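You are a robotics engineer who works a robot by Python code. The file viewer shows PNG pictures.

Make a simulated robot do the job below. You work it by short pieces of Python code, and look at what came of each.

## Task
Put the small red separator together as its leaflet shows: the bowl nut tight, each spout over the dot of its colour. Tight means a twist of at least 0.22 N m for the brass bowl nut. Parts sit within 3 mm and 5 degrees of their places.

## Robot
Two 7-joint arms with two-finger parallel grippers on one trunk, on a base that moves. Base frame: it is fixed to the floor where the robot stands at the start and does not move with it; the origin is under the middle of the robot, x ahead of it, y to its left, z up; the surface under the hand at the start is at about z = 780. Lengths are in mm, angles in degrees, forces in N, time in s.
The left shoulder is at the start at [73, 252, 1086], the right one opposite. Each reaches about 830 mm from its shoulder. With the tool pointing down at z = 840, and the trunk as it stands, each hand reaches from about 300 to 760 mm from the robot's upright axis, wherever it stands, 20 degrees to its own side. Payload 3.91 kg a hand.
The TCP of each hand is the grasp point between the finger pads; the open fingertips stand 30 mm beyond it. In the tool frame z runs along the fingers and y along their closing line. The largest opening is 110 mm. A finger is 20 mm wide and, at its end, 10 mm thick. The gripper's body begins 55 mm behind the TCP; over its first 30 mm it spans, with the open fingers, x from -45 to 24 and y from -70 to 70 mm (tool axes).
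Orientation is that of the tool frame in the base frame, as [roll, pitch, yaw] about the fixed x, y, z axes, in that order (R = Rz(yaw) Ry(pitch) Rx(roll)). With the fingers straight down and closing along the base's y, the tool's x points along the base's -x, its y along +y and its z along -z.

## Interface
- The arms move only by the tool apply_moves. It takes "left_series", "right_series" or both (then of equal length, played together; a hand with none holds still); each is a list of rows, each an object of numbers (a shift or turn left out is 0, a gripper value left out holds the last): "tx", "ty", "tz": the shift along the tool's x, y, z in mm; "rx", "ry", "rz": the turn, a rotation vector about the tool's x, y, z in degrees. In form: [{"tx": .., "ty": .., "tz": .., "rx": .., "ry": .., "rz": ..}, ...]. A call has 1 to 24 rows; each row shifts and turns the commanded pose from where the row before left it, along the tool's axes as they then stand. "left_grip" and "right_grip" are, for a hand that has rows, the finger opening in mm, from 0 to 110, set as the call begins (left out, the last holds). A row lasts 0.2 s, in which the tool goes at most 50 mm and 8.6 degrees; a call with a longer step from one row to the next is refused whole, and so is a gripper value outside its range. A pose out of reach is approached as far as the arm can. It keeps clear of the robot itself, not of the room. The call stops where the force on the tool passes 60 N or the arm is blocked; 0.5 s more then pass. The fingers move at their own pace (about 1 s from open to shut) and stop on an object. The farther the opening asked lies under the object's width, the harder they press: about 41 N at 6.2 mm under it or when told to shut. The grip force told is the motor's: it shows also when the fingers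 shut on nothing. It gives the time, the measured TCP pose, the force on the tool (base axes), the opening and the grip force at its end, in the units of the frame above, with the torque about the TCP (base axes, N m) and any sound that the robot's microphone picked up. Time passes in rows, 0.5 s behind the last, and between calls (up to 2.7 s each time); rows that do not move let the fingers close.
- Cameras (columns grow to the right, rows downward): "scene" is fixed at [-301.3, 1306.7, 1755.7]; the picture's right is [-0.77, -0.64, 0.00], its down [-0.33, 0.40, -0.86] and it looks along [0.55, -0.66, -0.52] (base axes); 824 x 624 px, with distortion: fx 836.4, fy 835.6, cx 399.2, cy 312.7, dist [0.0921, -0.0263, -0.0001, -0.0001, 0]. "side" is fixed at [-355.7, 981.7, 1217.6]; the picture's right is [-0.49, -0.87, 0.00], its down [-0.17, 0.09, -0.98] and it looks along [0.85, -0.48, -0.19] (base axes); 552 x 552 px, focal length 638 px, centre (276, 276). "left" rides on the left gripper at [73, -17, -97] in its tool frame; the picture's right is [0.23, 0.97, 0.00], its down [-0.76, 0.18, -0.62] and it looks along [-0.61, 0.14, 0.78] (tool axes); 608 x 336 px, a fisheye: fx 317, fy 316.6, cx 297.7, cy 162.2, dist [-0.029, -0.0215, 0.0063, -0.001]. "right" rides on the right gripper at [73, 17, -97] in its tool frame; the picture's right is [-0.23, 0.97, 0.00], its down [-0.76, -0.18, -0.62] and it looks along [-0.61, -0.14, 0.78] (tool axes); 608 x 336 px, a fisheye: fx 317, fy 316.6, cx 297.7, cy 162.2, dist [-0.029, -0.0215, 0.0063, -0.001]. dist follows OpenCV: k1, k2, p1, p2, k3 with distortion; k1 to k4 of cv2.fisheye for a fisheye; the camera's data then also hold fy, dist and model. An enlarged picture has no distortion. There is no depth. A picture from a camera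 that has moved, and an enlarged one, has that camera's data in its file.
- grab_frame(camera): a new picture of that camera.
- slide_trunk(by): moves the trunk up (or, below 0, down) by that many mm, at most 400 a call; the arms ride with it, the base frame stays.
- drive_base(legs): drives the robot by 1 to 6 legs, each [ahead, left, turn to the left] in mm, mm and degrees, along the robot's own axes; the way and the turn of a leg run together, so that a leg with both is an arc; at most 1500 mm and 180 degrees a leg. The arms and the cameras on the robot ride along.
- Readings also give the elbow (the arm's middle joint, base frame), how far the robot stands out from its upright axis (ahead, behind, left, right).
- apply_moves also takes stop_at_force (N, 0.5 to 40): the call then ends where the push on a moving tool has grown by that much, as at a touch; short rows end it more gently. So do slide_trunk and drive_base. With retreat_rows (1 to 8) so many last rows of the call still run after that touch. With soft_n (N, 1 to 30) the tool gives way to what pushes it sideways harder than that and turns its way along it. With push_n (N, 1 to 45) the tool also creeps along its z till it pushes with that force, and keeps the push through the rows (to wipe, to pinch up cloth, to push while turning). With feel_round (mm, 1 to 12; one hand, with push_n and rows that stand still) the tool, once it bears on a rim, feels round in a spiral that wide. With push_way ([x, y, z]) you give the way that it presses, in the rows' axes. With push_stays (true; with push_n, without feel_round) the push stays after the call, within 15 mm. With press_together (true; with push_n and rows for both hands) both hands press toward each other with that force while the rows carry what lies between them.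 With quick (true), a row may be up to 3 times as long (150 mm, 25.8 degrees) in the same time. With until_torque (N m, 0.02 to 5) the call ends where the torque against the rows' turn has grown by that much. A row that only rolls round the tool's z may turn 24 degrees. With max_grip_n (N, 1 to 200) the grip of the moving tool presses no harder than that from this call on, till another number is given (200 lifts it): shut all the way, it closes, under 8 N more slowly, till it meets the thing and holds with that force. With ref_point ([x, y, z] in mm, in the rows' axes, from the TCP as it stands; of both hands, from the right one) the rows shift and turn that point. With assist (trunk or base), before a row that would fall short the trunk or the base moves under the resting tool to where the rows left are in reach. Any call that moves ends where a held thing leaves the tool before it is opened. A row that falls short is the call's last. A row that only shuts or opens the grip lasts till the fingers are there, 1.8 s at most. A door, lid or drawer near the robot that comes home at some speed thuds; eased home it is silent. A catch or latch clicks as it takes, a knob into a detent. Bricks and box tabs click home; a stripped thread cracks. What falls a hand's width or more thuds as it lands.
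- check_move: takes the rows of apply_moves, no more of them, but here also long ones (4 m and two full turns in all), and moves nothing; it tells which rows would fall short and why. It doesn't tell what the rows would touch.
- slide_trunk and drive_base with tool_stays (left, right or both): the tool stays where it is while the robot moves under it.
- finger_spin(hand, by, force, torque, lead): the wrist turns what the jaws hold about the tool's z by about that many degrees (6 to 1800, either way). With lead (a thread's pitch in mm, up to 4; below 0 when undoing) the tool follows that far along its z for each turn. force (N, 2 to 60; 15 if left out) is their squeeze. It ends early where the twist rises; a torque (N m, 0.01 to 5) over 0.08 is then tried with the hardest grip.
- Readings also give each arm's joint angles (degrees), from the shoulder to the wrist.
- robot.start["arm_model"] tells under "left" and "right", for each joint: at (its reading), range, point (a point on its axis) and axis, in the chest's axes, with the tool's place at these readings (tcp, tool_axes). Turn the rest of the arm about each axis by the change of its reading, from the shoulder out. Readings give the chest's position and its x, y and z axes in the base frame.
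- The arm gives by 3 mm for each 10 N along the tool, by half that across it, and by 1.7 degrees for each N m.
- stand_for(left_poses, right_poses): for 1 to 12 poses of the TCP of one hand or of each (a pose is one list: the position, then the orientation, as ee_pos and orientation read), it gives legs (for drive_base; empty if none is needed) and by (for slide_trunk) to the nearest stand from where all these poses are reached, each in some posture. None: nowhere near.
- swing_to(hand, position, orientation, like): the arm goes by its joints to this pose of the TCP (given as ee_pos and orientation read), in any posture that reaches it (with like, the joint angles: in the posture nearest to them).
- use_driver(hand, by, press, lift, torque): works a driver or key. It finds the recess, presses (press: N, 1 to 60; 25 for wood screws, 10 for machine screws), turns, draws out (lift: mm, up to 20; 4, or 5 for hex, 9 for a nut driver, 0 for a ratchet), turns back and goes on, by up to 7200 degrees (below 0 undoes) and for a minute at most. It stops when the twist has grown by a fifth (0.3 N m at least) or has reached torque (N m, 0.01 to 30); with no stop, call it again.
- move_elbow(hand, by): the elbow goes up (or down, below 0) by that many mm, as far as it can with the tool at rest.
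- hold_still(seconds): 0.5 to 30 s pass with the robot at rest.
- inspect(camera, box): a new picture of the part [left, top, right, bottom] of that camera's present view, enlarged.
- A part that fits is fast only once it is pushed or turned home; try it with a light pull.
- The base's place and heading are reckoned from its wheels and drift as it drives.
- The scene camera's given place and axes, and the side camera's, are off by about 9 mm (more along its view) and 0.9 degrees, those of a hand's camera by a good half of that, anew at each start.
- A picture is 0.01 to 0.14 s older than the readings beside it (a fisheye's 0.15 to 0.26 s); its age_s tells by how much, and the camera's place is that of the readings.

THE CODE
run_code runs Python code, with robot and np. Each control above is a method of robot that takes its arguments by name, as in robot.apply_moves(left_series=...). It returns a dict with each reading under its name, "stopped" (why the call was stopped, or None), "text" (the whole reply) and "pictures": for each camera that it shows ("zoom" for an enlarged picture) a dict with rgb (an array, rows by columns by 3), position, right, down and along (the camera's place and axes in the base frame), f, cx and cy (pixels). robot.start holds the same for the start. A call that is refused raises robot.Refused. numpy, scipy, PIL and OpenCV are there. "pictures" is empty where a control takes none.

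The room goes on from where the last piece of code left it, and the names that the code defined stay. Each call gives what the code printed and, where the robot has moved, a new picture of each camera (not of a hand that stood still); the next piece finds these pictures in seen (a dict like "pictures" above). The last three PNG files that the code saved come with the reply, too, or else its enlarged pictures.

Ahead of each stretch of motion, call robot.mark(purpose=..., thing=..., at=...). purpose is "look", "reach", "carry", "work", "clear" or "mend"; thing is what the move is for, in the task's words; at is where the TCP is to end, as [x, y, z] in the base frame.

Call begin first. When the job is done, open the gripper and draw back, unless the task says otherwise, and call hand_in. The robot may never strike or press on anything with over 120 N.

Request:
begin()

```text
The code runs in /workdir/runs/start0.
t: 0.0
left_ee_pos: [364.1, 451.2, 1133.7]
left_orientation: [-180.0, 0.1, -179.9]
left_wrist_force: [0.6, 0.1, 0.5]
left_moment: [-0.03, 0.03, -0.02]
left_grip_width: 110.2
left_grip_force: 0.2
left_joint angles: [38.7, 117.8, 13.9, 108.0, 123.8, -100.7, 22.8]
left_elbow: [78.8, 541.1, 1248.9]
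right_ee_pos: [500.3, 21.6, 1100.7]
right_orientation: [-179.9, 0.0, -179.9]
right_wrist_force: [0.8, 0.3, -1.0]
right_moment: [0.0, 0.0, -0.02]
right_grip_width: 110.1
right_grip_force: 0.1
right_joint angles: [136.8, 4.2, -75.8, 74.1, -78.1, 108.8, -106.1]
right_elbow: [393.2, -246.4, 1188.2]
trunk travel left (down, up): [-350.0, 164.0]
robot x, y, heading: [-1.6, -1.8, -0.3]
stands out: [546.0, 306.0, 620.0, 318.0]
chest position: [55.2, 0.7, 1096.0]
chest axes: [[0.8595, 0.0, -0.5112], [0.0, 1.0, 0.0], [0.5112, 0.0, 0.8595]]
at 0 s; pictures: scene, right, left, side
```

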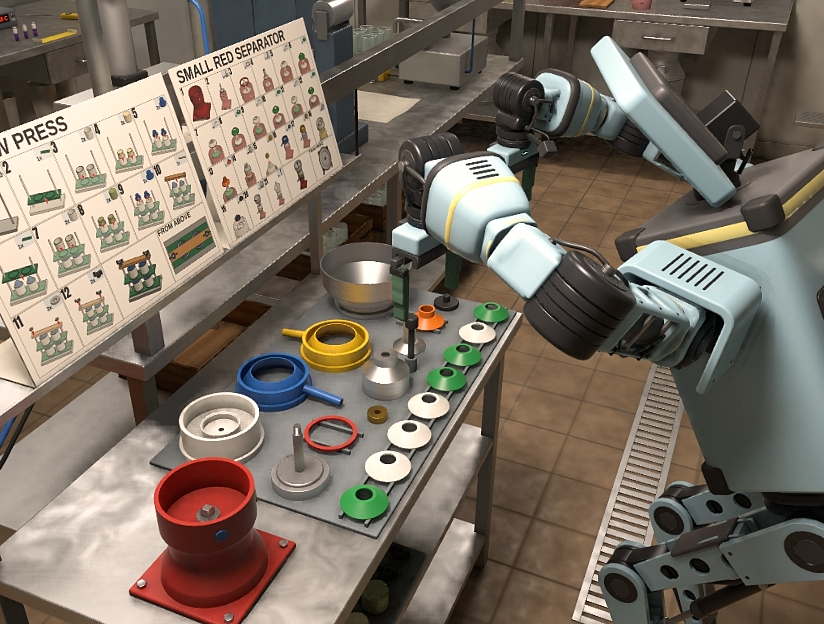

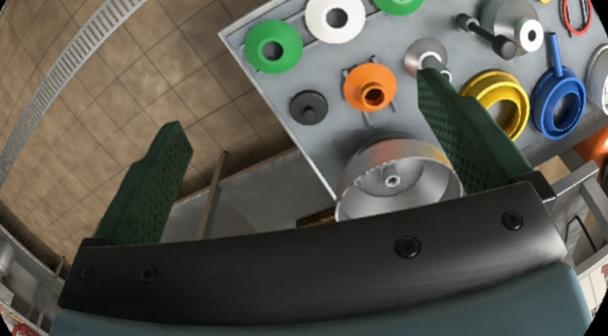

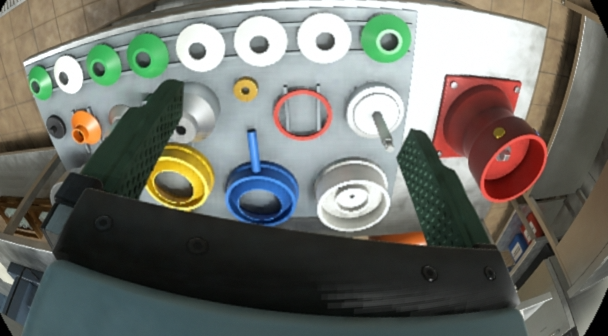

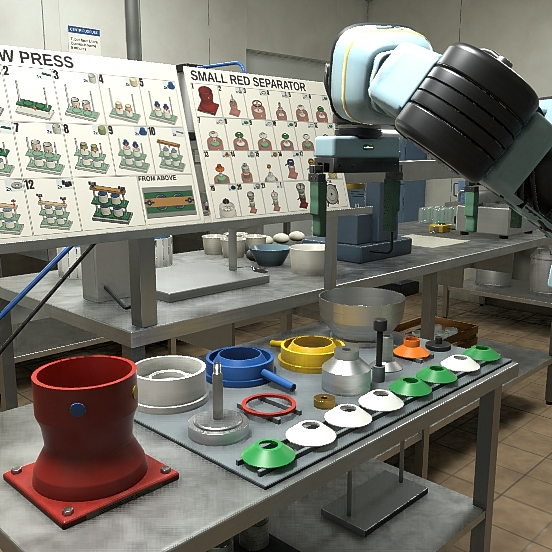

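```python
from PIL import Image
import cv2
print(robot.start.keys())
print(robot.start['arm_model'])
def save(p,name,scale=1):
    im=Image.fromarray(p['rgb'] if isinstance(p,dict) else p)
    if scale!=1: im=im.resize((int(im.width*scale),int(im.height*scale)),Image.LANCZOS)
    im.save(name)
def zoom(cam,box,name=None):
    r=robot.inspect(camera=cam,box=box)
    p=r['pictures']['zoom']
    if name: save(p,name)
    return p
z=zoom('scene',[160,10,350,255],'a.png'); print(z['rgb'].shape,{k:v for k,v in z.items() if k!='rgb'})
z=zoom('side',[180,60,355,225],'b.png'); print(z['rgb'].shape)
```

```text
dict_keys(['stopped', 'text', 't', 'left_ee_pos', 'left_orientation', 'left_wrist_force', 'left_moment', 'left_grip_width', 'left_grip_force', 'left_joint angles', 'left_elbow', 'right_ee_pos', 'right_orientation', 'right_wrist_force', 'right_moment', 'right_grip_width', 'right_grip_force', 'right_joint angles', 'right_elbow', 'trunk travel left (down, up)', 'robot x, y, heading', 'stands out', 'chest position', 'chest axes', 'pictures', 'arm_model'])
{'left': {'at': [38.74, 117.85, 13.95, 107.98, 123.79, -100.7, 22.84], 'range': [[-66.0, 170.0], [-23.0, 147.0], [-147.0, 147.0], [2.0, 144.0], [-164.0, 164.0], [-115.0, 115.0], [-172.0, 172.0]], 'point': [[20.0, 182.0, 0.0], [20.0, 252.0, 0.0], [-9.2, 340.3, 36.4], [-58.6, 542.9, 144.5], [6.0, 529.7, 223.3], [148.8, 450.4, 353.5], [177.0, 450.4, 306.3]], 'axis': [[0.0, -1.0, 0.0], [0.78, 0.0, 0.6258], [0.2923, -0.8842, -0.3643], [0.725, 0.4533, -0.5185], [-0.6834, 0.38, -0.6233], [-0.3321, -0.9222, -0.198], [-0.512, -0.0001, 0.859]], 'slides': [False, False, False, False, False, False, False], 'tcp': [246.1, 450.4, 190.3], 'tool_axes': [[-0.859, -0.0017, -0.512], [-0.0015, 1.0, -0.0008], [0.512, 0.0001, -0.859]]}, 'right': {'at':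 [136.8, 4.15, -75.75, 74.08, -78.14, 108.76, -106.09], 'range': [[-66.0, 170.0], [-23.0, 147.0], [-147.0, 147.0], [2.0, 144.0], [-164.0, 164.0], [-115.0, 115.0], [-172.0, 172.0]], 'point': [[20.0, -182.0, 0.0], [20.0, -252.0, 0.0], [88.2, -259.2, 72.6], [243.3, -247.1, 248.5], [270.1, -167.7, 308.1], [282.8, 22.3, 393.8], [310.9, 22.3, 346.6]], 'axis': [[0.0, -1.0, 0.0], [0.7289, 0.0, -0.6846], [0.6828, -0.0724, 0.727], [-0.7187, -0.2455, 0.6505], [0.061, 0.9098, 0.4106], [-0.8255, 0.2772, -0.4916], [0.5116, 0.0, -0.8592]], 'slides': [False, False, False, False, False, False, False], 'tcp': [380.0, 22.3, 230.6], 'tool_axes': [[-0.8592, 0.0, -0.5116], [0.0, 1.0, 0.0], [0.5116, 0.0, -0.8592]]}}
(626, 824, 3) {'position': array([-301.3, 1306.7, 1755.7]), 'right': array([-0.7693, -0.6389,  0.    ]), 'down': array([-0.329 ,  0.3961, -0.8572]), 'along': array([ 0.5477, -0.6594, -0.515 ]), 'f': 2162.3, 'cx': 781.6, 'cy': 774.2, 'age_s': 0.098}
(552, 552, 3)
at 0 s; pictures: a.png, b.png
```

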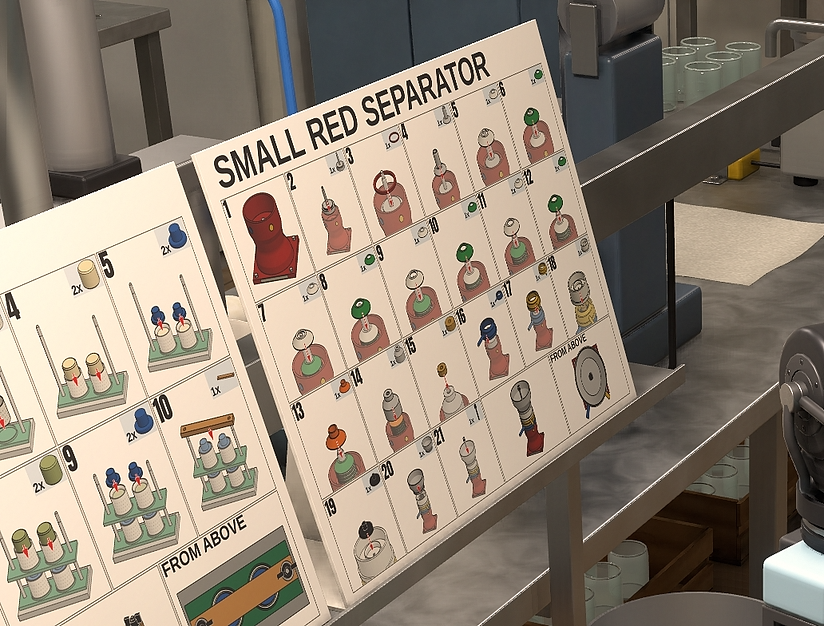

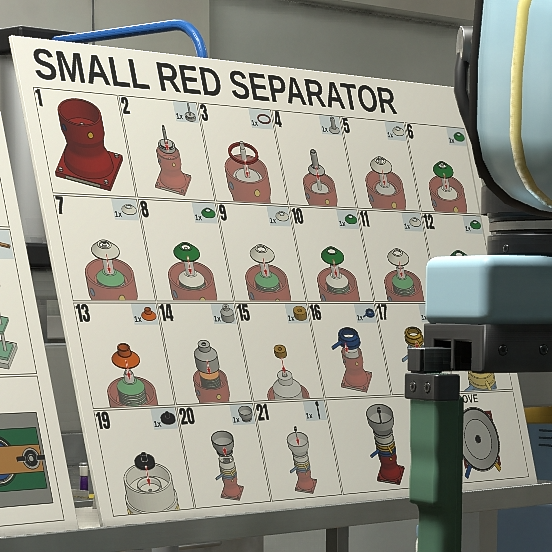

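```python
z=zoom('side',[186,84,256,154],'a.png')
z=zoom('side',[250,84,330,164],'b.png')
z=zoom('side',[200,150,275,225],'c.png')
```

```text
at 0 s; pictures: a.png, b.png, c.png
```

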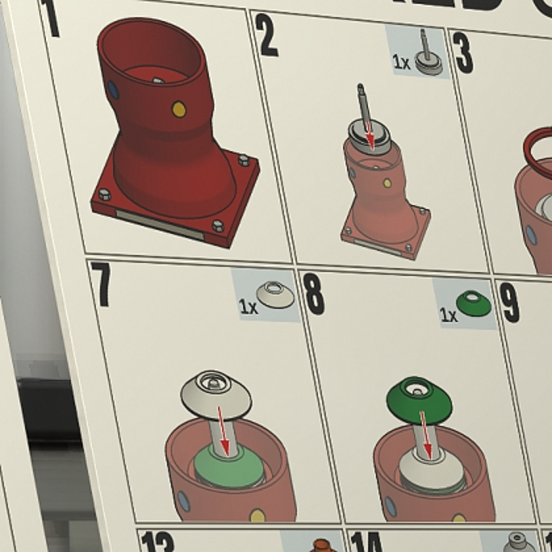

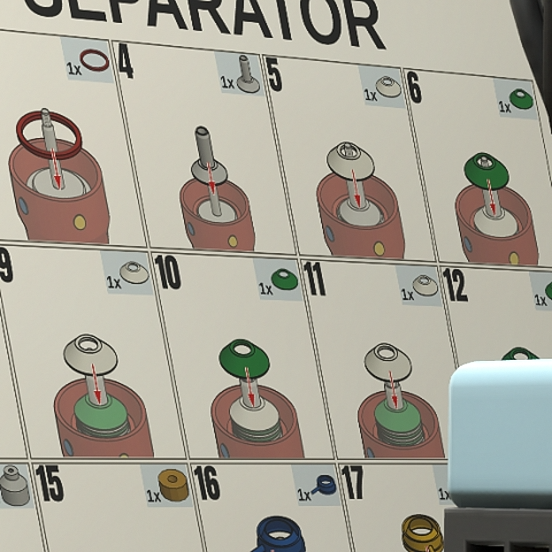

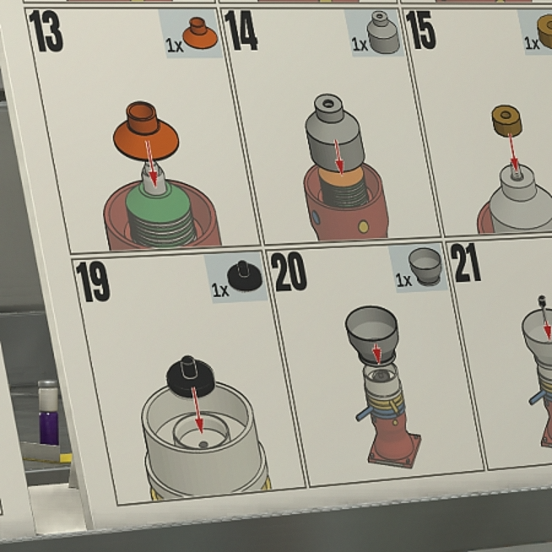

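```python
z=zoom('scene',[230,50,335,130],'a.png')
z=zoom('scene',[250,110,355,190],'b.png')
z=zoom('side',[255,150,330,225],'c.png')
```

```text
at 0 s; pictures: a.png, b.png, c.png
```

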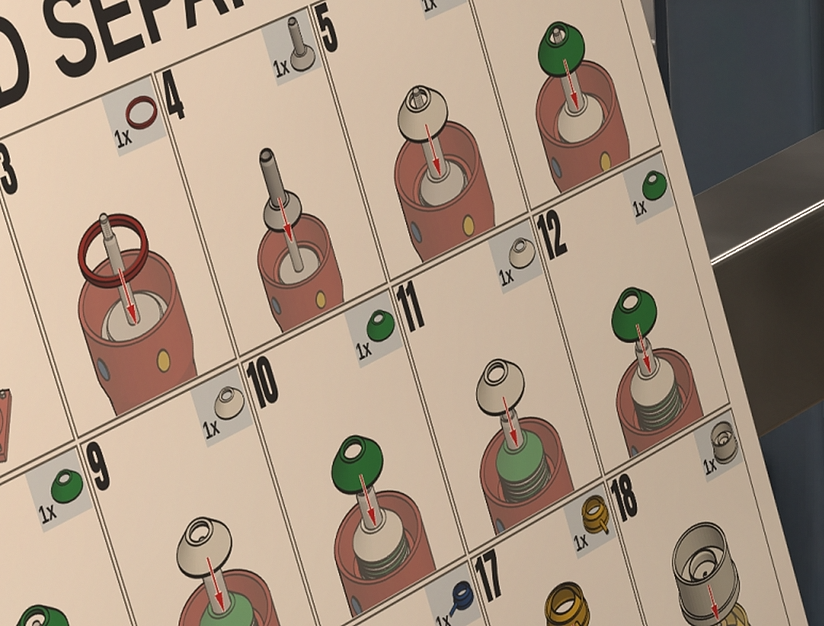

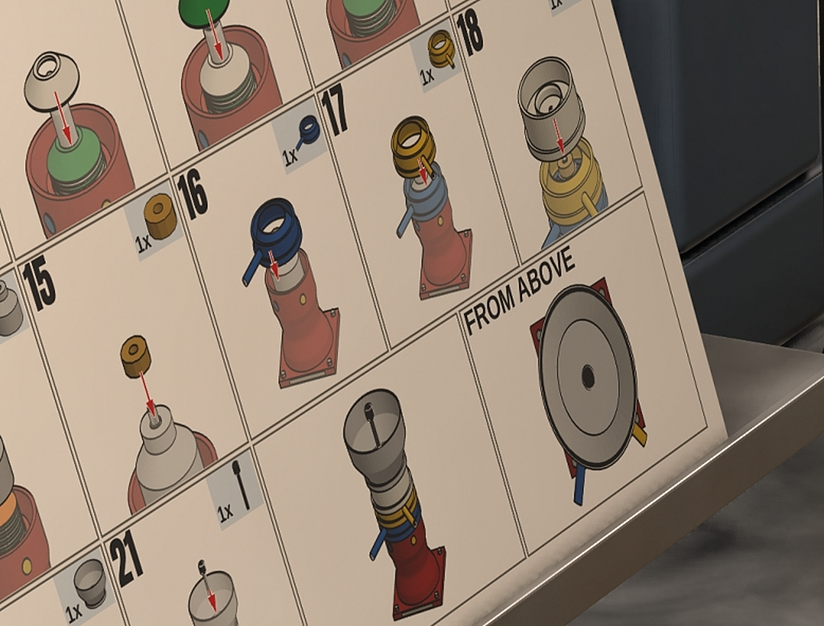

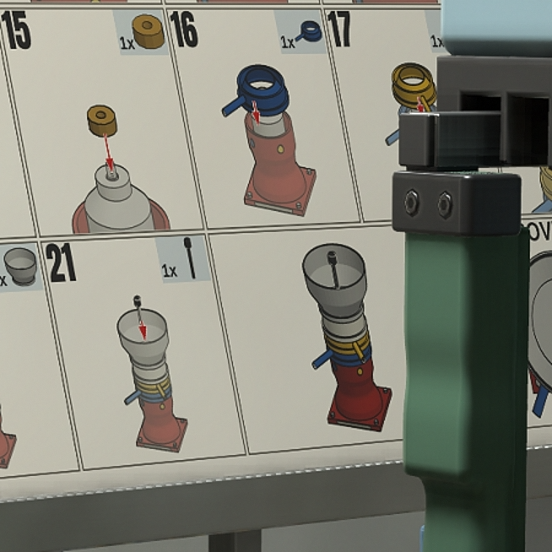

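```python
z1=zoom('scene',[120,440,310,624],'a.png')
z2=zoom('scene',[260,380,440,540],'b.png')
z3=zoom('scene',[340,270,520,420],'c.png')
```

```text
at 0 s; pictures: a.png, b.png, c.png
```

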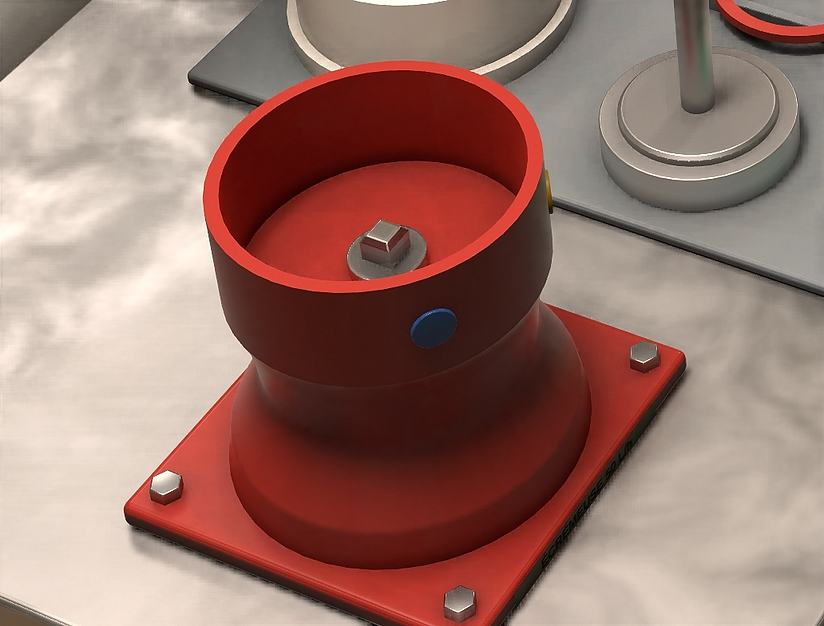

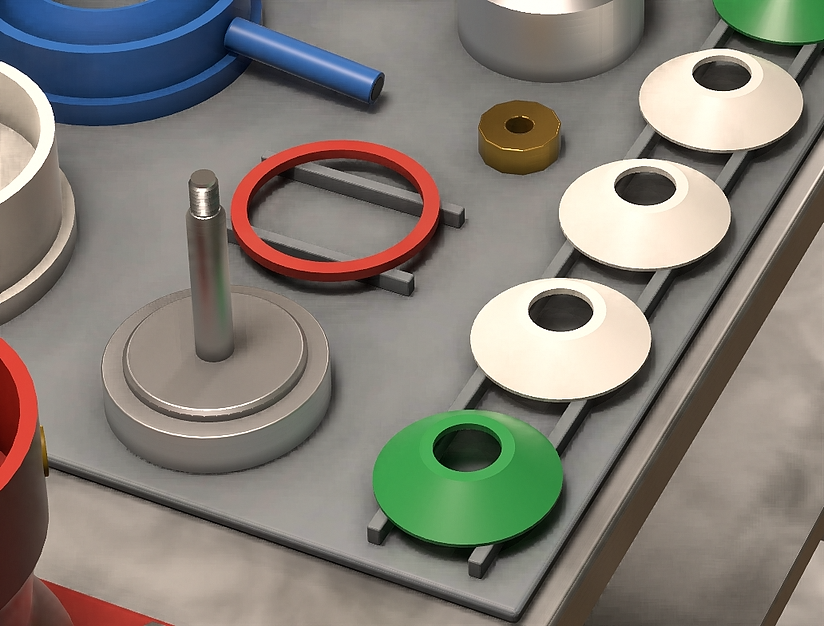

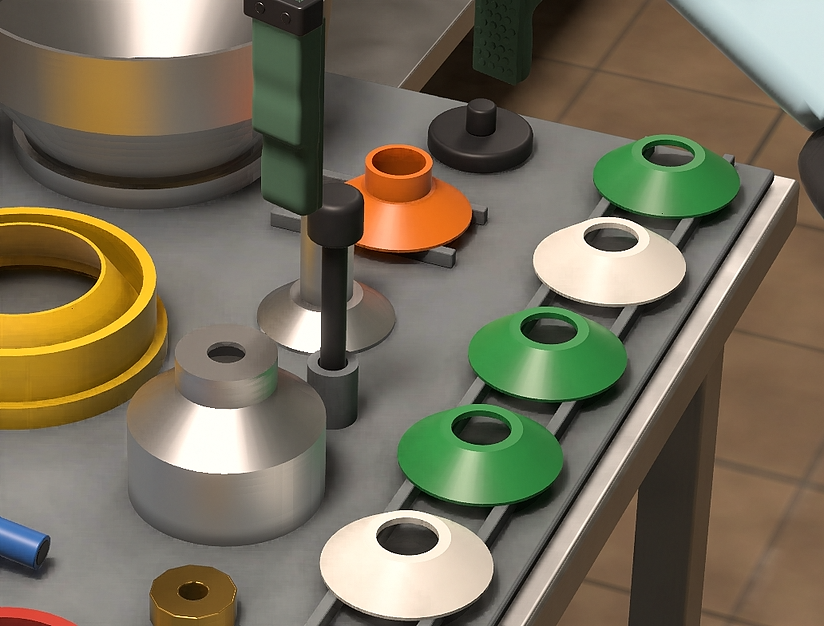

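```python
z4=zoom('side',[0,340,200,540],'a.png')
z5=zoom('side',[170,335,330,495],'b.png')
z6=zoom('side',[300,275,460,435],'c.png')
```

```text
at 0 s; pictures: a.png, b.png, c.png
```

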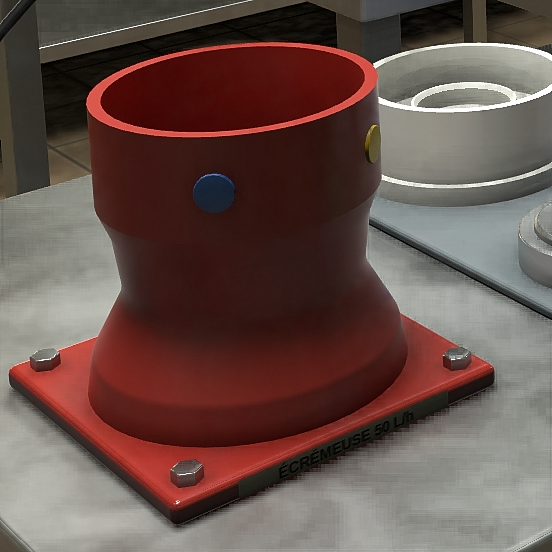

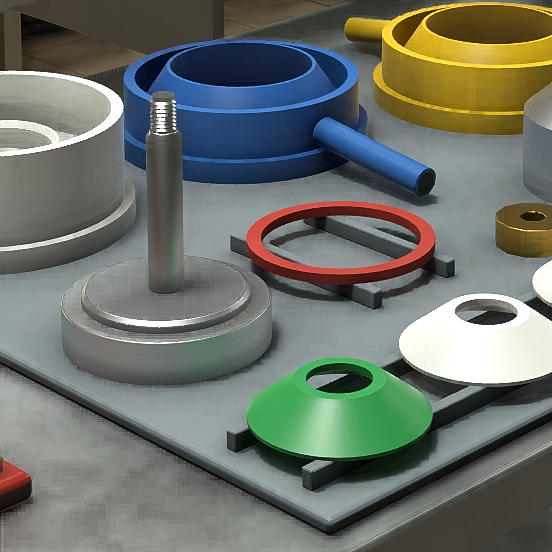

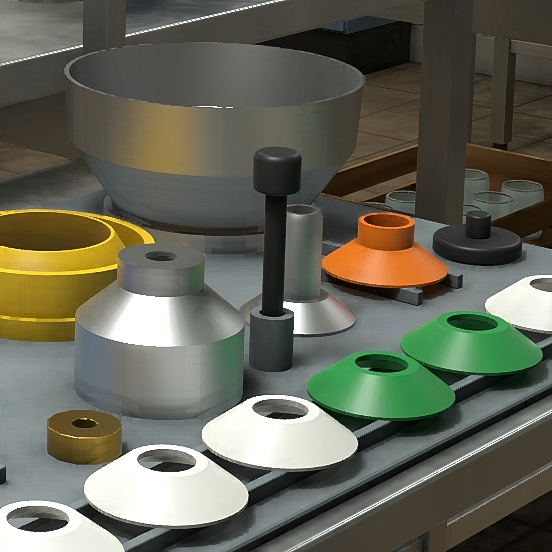

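```python
S0=robot.start['pictures']
for k,p in S0.items(): print(k,{a:b for a,b in p.items() if a!='rgb'})
zl1=zoom('left',[410,50,580,220],'a.png');print(zl1['rgb'].shape,{a:b for a,b in zl1.items() if a!='rgb'})
zl2=zoom('left',[220,0,430,130],'b.png')
zl3=zoom('left',[200,100,420,240],'c.png')
```

```text
scene {'position': array([-301.3, 1306.7, 1755.7]), 'right': array([-0.7693, -0.6389,  0.    ]), 'down': array([-0.329 ,  0.3961, -0.8572]), 'along': array([ 0.5477, -0.6594, -0.515 ]), 'f': 836.4, 'cx': 399.2, 'cy': 312.7, 'fy': 835.6, 'dist': array([ 0.0921, -0.0263, -0.0001, -0.0001,  0.    ]), 'model': 'radial', 'age_s': 0.098}
right {'position': array([ 428.6,   39.2, 1197.2]), 'right': array([ 2.281e-01,  9.737e-01, -2.000e-04]), 'down': array([ 0.7619, -0.1784,  0.6226]), 'along': array([ 0.6062, -0.1422, -0.7825]), 'f': 317.0, 'cx': 297.7, 'cy': 162.2, 'fy': 316.6, 'dist': array([-0.029 , -0.0215,  0.0063, -0.001 ]), 'model': 'fisheye', 'age_s': 0.226}
left {'position': array([ 290.9,  432. , 1232.6]), 'right': array([-0.2279,  0.9737,  0.0012]), 'down': array([0.7611, 0.1774, 0.6238]), 'along': array([ 0.6072,  0.1431, -0.7816]), 'f': 317.0, 'cx': 297.7, 'cy': 162.2, 'fy': 316.6, 'dist': array([-0.029 , -0.0215,  0.0063, -0.001 ]), 'model': 'fisheye', 'age_s': 0.192}
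side {'position': array([-355.7,  981.7, 1217.6]), 'right': array([-0.4931, -0.87  ,  0.    ]), 'down': array([-0.1673,  0.0948, -0.9813]), 'along': array([ 0.8537, -0.4839, -0.1923]), 'f': 638.0, 'cx': 276.0, 'cy': 276.0, 'age_s': 0.089}
(608, 608, 3) {'position': array([ 290.9,  432. , 1232.6]), 'right': array([-0.2279,  0.9737,  0.0012]), 'down': array([0.7611, 0.1774, 0.6238]), 'along': array([ 0.6072,  0.1431, -0.7816]), 'f': 558.7, 'cx': -208.4, 'cy': 388.3, 'age_s': 0.192}
at 0 s; pictures: a.png, b.png, c.png
```

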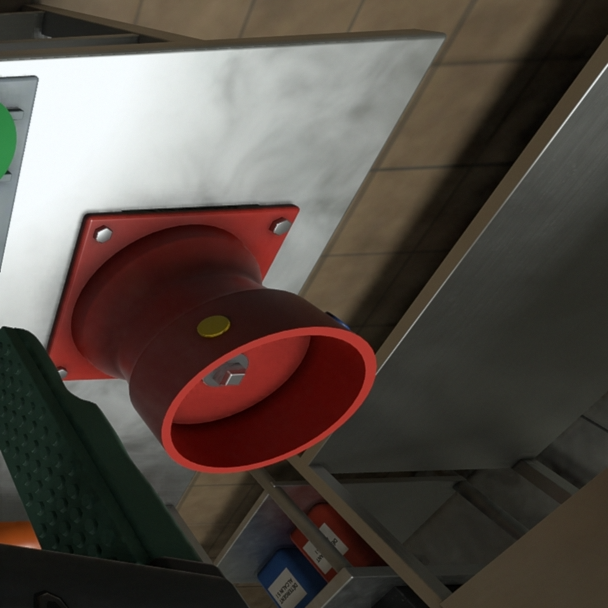

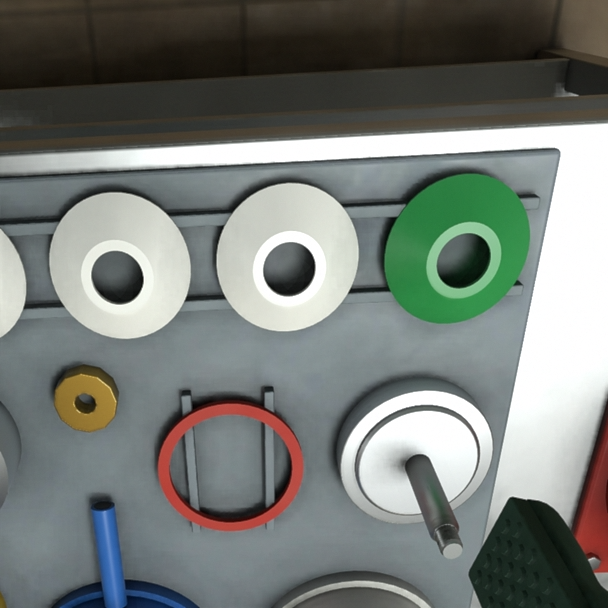

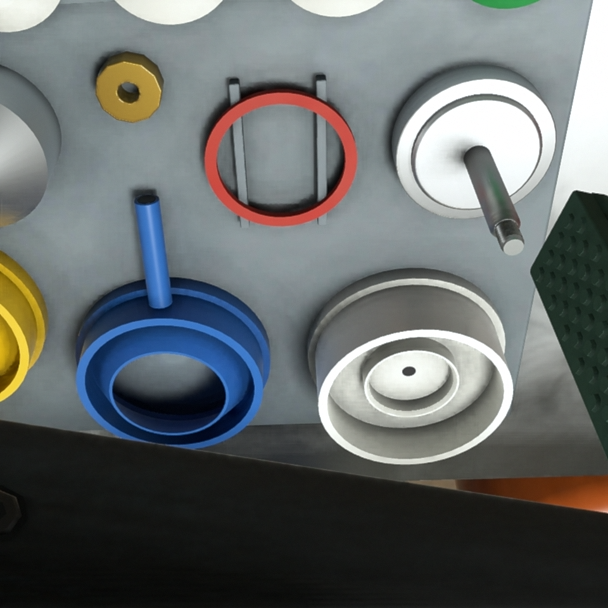

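```python
from scipy.spatial.transform import Rotation as Ro
from scipy.optimize import least_squares
from scipy import ndimage as ndi
import pickle
CORR={k:np.zeros(6) for k in ['scene','side','left','right']}
def camRT(p,cam,corr=None):
    R=np.array([p['right'],p['down'],p['along']],float).T
    U,_,Vt=np.linalg.svd(R); R=U@Vt
    c=(CORR if corr is None else corr)[cam]
    return R@Ro.from_rotvec(np.radians(c[3:])).as_matrix(), np.array(p['position'],float)+R@c[:3]
def proj(p,cam,P,corr=None):
    R,t=camRT(p,cam,corr); X=(np.atleast_2d(P)-t)@R
    x=X[:,0]/X[:,2]; y=X[:,1]/X[:,2]; m=p.get('model')
    if m=='radial':
        k1,k2,p1,p2,k3=p['dist']; r2=x*x+y*y; s=1+k1*r2+k2*r2**2+k3*r2**3
        x,y=x*s+2*p1*x*y+p2*(r2+2*x*x), y*s+p1*(r2+2*y*y)+2*p2*x*y
    elif m=='fisheye':
        r=np.hypot(X[:,0],X[:,1])+1e-9; th=np.arctan2(r,X[:,2]); k=p['dist']
        td=th*(1+k[0]*th**2+k[1]*th**4+k[2]*th**6+k[3]*th**8); x=X[:,0]/r*td; y=X[:,1]/r*td
    return np.stack([p['f']*x+p['cx'],p.get('fy',p['f'])*y+p['cy']],1)
def ray(p,cam,uv,corr=None):
    R,t=camRT(p,cam,corr); uv=np.atleast_2d(np.array(uv,float)); m=p.get('model')
    K=np.array([[p['f'],0,p['cx']],[0,p.get('fy',p['f']),p['cy']],[0,0,1]])
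    if m=='radial': xy=cv2.undistortPoints(uv[:,None],K,np.array(p['dist']))[:,0]
    elif m=='fisheye': xy=cv2.fisheye.undistortPoints(uv[:,None],K,np.array(p['dist']))[:,0]
    else: xy=(uv-K[:2,2])/np.array([K[0,0],K[1,1]])
    d=np.c_[xy,np.ones(len(xy))]@R.T
    return t,d/np.linalg.norm(d,axis=1)[:,None]
def onz(p,cam,uv,z):
    t,d=ray(p,cam,uv); return t+d*((z-t[2])/d[:,2])[:,None]
def tri(obs):
    A=np.zeros((3,3));b=np.zeros(3);L=[]
    for p,cam,uv in obs:
        t,d=ray(p,cam,uv);d=d[0];M=np.eye(3)-np.outer(d,d);A+=M;b+=M@t;L.append((M,t))
    P=np.linalg.solve(A,b); return P,[np.linalg.norm(M@(P-t)) for M,t in L]
np.set_printoptions(precision=2,suppress=True,linewidth=160)
F={'d1':[(z2,'scene',(467,446)),(z5,'side',(339,377)),(zl2,'left',(464,260))],
'd2':[(z2,'scene',(561,309)),(z5,'side',(486,310)),(zl2,'left',(289,268))],
'd3':[(z2,'scene',(645,185)),(z6,'side',(166,459)),(zl2,'left',(117,277))],
'nut':[(z2,'scene',(519,124)),(z5,'side',(535,215)),(zl2,'left',(86,403))],
'tip':[(z2,'scene',(203,177)),(z5,'side',(163,96)),(zl2,'left',(452,550))],
'ring':[(z2,'scene',(336,206)),(z5,'side',(341,238)),(zl2,'left',(231,467))],
'sq':[(z1,'scene',(385,231)),(zl1,'left',(235,379))],
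'b1':[(z1,'scene',(644,352)),(z4,'side',(457,354)),(zl1,'left',(104,235))],
'b2':[(z1,'scene',(460,598)),(z4,'side',(187,467)),(zl1,'left',(282,228))],
'b3':[(z1,'scene',(166,482)),(z4,'side',(45,355))],
'd4':[(z3,'scene',(407,536)),(z6,'side',(280,407)),(S0['left'],'left',(147.5,57))],
'd5':[(z3,'scene',(481,427)),(z6,'side',(381,361)),(S0['left'],'left',(101,69))],
'd6':[(z3,'scene',(548,326)),(z6,'side',(471,322))],
'd7':[(z3,'scene',(610,236)),(S0['right'],'right',(336,18))],
'd8':[(z3,'scene',(667,152)),(S0['right'],'right',(271,50))],
'hood':[(z3,'scene',(226,351)),(z6,'side',(161,256)),(S0['right'],'right',(531,35.5))],
'orange':[(z3,'scene',(398,161)),(z6,'side',(386,219)),(S0['right'],'right',(373,96))],
'float':[(z3,'scene',(481,105)),(z6,'side',(478,214))],
'plug':[(z3,'scene',(335,192)),(z6,'side',(277,153))],
}
for k,o in F.items():
    P,e=tri(o); print(k,P,np.round(e,1))
zr1=zoom('right',[230,0,430,135],'a.png')
zr2=zoom('right',[420,0,608,150],'b.png')
zr3=zoom('right',[320,110,480,230],'c.png')
```

```text
d1 [376.6  579.67 818.35] [5.  5.2 3. ]
d2 [400.55 493.37 819.1 ] [5.6 5.3 3.2]
d3 [424.89 407.43 819.52] [6.6 5.6 3.9]
nut [504.67 399.52 808.77] [7.  6.3 4.1]
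tip [495.13 602.38 907.57] [6.7 6.  2.5]
ring [529.7  494.55 806.74] [6.9 5.9 2.8]
sq [461.86 805.66 910.6 ] [2.4 2.4]
b1 [413.14 718.87 800.76] [3.9 4.7 2.4]
b2 [375.43 855.92 799.72] [2.7 4.  2.3]
b3 [527.98 891.15 788.63] [1.8 1.8]
d4 [497.4  252.72 778.24] [10.1 21.7 24.4]
d5 [523.48 161.46 781.5 ] [11.7 20.3 24.2]
d6 [519.77 120.63 804.09] [5. 5.]
d7 [516.19  64.9  833.67] [1.9 1.9]
d8 [538.01 -17.48 836.67] [2.2 2.2]
hood [552.15 317.48 869.65] [9.  7.  3.5]
orange [629.1   92.59 836.31] [9.9 6.7 4.5]
float [677.73 -34.78 803.68] [4.8 4.8]
plug [580.07 214.6  901.41] [5.4 5.4]
at 0 s; pictures: a.png, b.png, c.png
```

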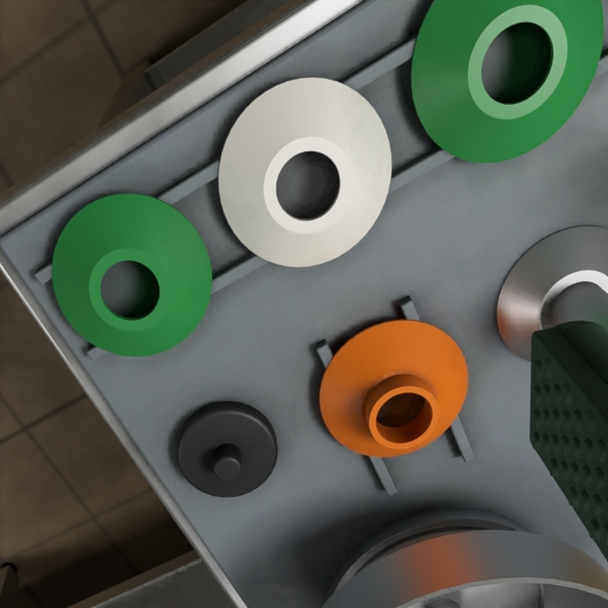

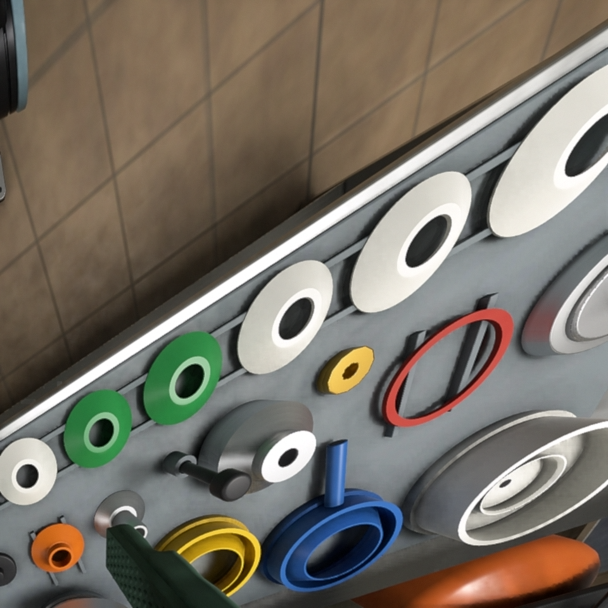

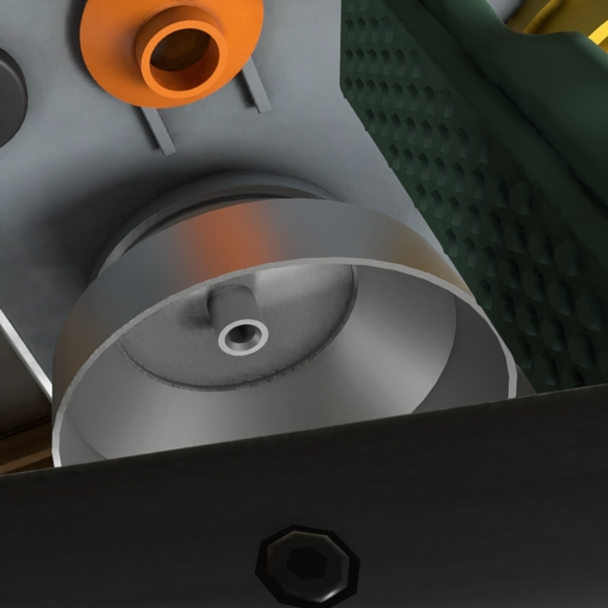

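```python
zl4=zoom('left',[10,10,230,130],'a.png')
zl5=zoom('left',[90,60,280,230],'b.png')
z7=zoom('scene',[160,310,380,480],'c.png')
z8=zoom('scene',[300,230,420,322])
```

```text
at 0 s; pictures: a.png, b.png, c.png
```

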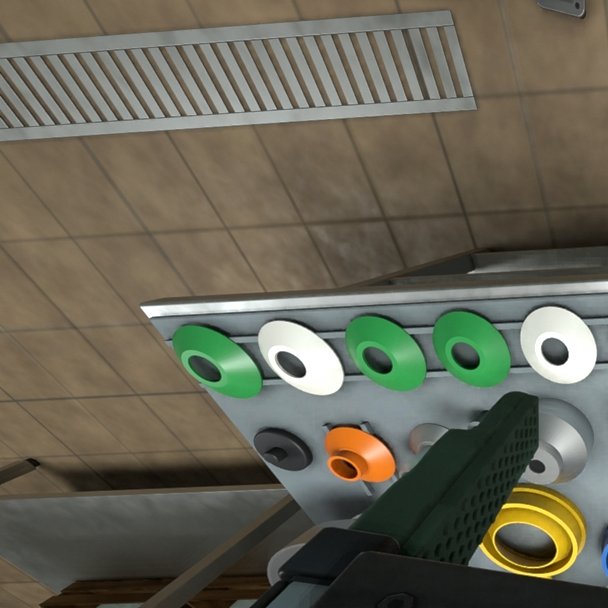

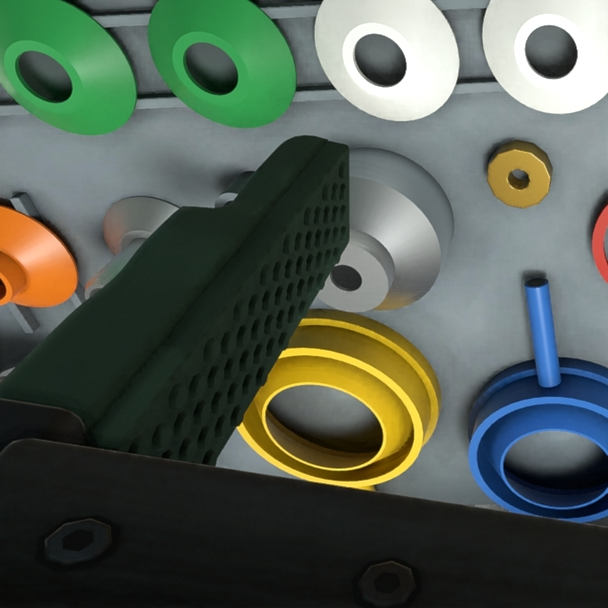

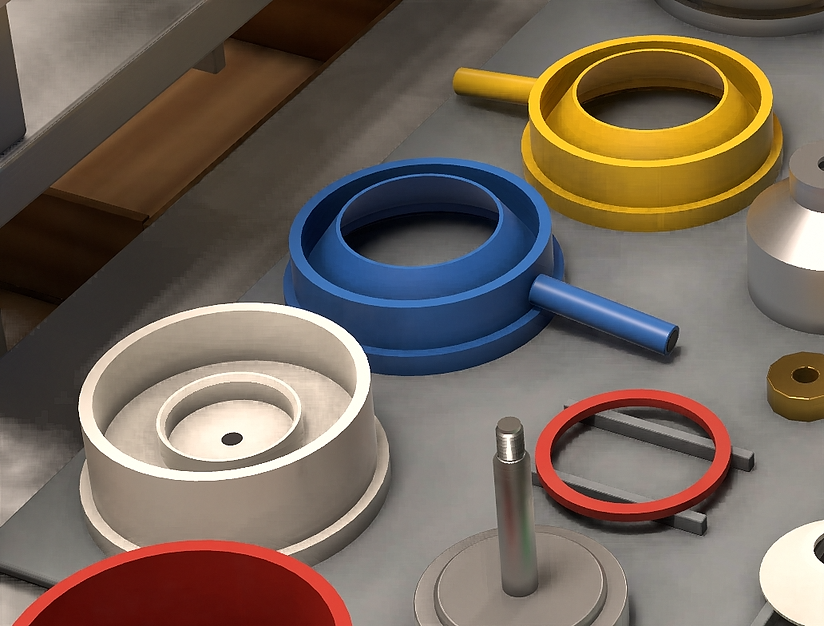

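```python
F['d1']+= [(zr2,'right',(596,143))][:0]
F['d2']+= [(zr2,'right',(427.5,241.5))]
F['d3']+= [(zr2,'right',(296,319)),(zl5,'left',(551,51))]
F['d4']=[(z3,'scene',(407,536)),(z6,'side',(280,407)),(zl5,'left',(380,59)),(zr2,'right',(189,382))][:3]
F['d5']=[(z3,'scene',(481,427)),(z6,'side',(381,361)),(zl5,'left',(211,68)),(zr2,'right',(189,382))]
F['d6']=[(z3,'scene',(548,326)),(z6,'side',(471,322)),(zl5,'left',(44,77)),(zr2,'right',(101,433)),(zr1,'right',(517,63))]
F['d2']=F['d2'][:3]; F['d3']=F['d3'][:3]+[(zl5,'left',(551,51)),(zr2,'right',(427.5,241.5))]; F['d4']+=[(zr2,'right',(296,319))]
F['d7']=[(z3,'scene',(610,236)),(zr1,'right',(308,186)),(zl4,'left',(290,364))]
F['d8']=[(z3,'scene',(667,152)),(zr1,'right',(130,290)),(zl4,'left',(205,369))]
F['hood']=[(z3,'scene',(226,351)),(z6,'side',(161,256)),(zr2,'right',(288,457)),(zl5,'left',(346,278))]
F['orange']=[(z3,'scene',(398,161)),(z6,'side',(386,219)),(zr1,'right',(400,418)),(zl4,'left',(342,466))]
F['float']=[(z3,'scene',(481,105)),(z6,'side',(478,214)),(zr1,'right',(227,468))]
F['plug']=[(z3,'scene',(335,192)),(z6,'side',(277,153)),(zr2,'right',(236,487))]
F['nut']+=[(zr2,'right',(350,371))]
F['ring']+=[(zr2,'right',(449,368))]
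F['chole']=[(z7,'scene',(232,438)),(zl3,'left',(409,371)),(zr2,'right',(505,483))]
F['btip']=[(z7,'scene',(672,339)),(z5,'side',(425,181)),(zl3,'left',(147,200))]
names=list(F); cams=['scene','side','left','right']
def unpack(x):
    return {c:x[6*i:6*i+6] for i,c in enumerate(cams)}, x[24:].reshape(-1,3)
sig={'scene':(6,0.6),'side':(6,0.6),'left':(3,0.35),'right':(3,0.35)}
def res(x):
    C,P=unpack(x); r=[]
    for n,Pn in zip(names,P):
        for p,cam,uv in F[n]: r+=list((proj(p,cam,Pn,C)[0]-uv)/1.0)
    for c in cams: r+=list(C[c][:3]/sig[c][0])+list(C[c][3:]/sig[c][1])
    dz=np.array([P[names.index('d%d'%i),2] for i in range(1,9)]); r+=list((dz-dz.mean())/0.1)
    bz=np.array([P[names.index('b%d'%i),2] for i in range(1,4)]); r+=list((bz-bz.mean())/0.2)
    return np.array(r)
x0=np.r_[np.zeros(24),np.concatenate([tri(F[n])[0] for n in names])]
sol=least_squares(res,x0,loss='soft_l1'); C,P=unpack(sol.x)
for c in cams: print(c,C[c])
for n,Pn in zip(names,P): print(n,Pn,[round(float(np.linalg.norm(proj(p,cam,Pn,C)[0]-uv)),1) for p,cam,uv in F[n]])
CORR={c:C[c].copy() for c in cams}; PT=dict(zip(names,P))
```

```text
scene [-6.41 11.87 17.51 -0.08  0.13 -0.31]
side [ 0.98  0.4  -5.85  0.14 -0.18  0.1 ]
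left [ 0.57 -0.2  -4.35  0.34  0.05 -0.21]
right [-0.36  1.53  1.21 -0.36 -0.27  0.04]
d1 [373.24 583.51 815.6 ] [0.4, 0.3, 0.2]
d2 [398.07 496.65 815.6 ] [0.2, 0.6, 0.5]
d3 [423.11 410.07 815.6 ] [0.3, 0.3, 0.4, 0.4, 0.4]
nut [503.75 401.96 804.21] [0.4, 2.3, 0.9, 0.4]
tip [491.83 606.77 904.63] [0.4, 0.4, 0.2]
ring [525.82 498.96 804.47] [1.8, 0.8, 2.6, 1.4]
sq [456.63 810.74 905.11] [0.1, 0.2]
b1 [408.21 723.03 799.38] [0.3, 0.2, 0.3]
b2 [369.34 859.61 799.41] [0.4, 0.2, 0.5]
b3 [506.46 899.09 799.42] [0.2, 0.4]
d4 [447.89 323.62 815.6 ] [0.6, 1.0, 0.5, 0.9]
d5 [473.06 236.9  815.6 ] [0.7, 1.0, 0.4, 1.0]
d6 [498.2  150.39 815.6 ] [1.2, 1.1, 0.5, 0.2, 0.3]
d7 [523.11  63.63 815.6 ] [0.3, 0.4, 0.4]
d8 [548.08 -22.84 815.59] [0.4, 0.2, 0.7]
hood [554.72 320.36 864.37] [0.3, 0.9, 0.2, 0.8]
orange [635.18  91.61 828.78] [0.9, 1.9, 0.5, 2.6]
float [650.49   1.06 815.89] [0.0, 0.1, 0.1]
plug [554.48 244.05 911.35] [2.0, 1.5, 1.0]
chole [663.86 625.53 818.77] [0.2, 0.1, 0.3]
btip [573.84 422.66 803.14] [0.4, 0.2, 0.7]
at 0 s; pictures: none, as the robot has not moved
```

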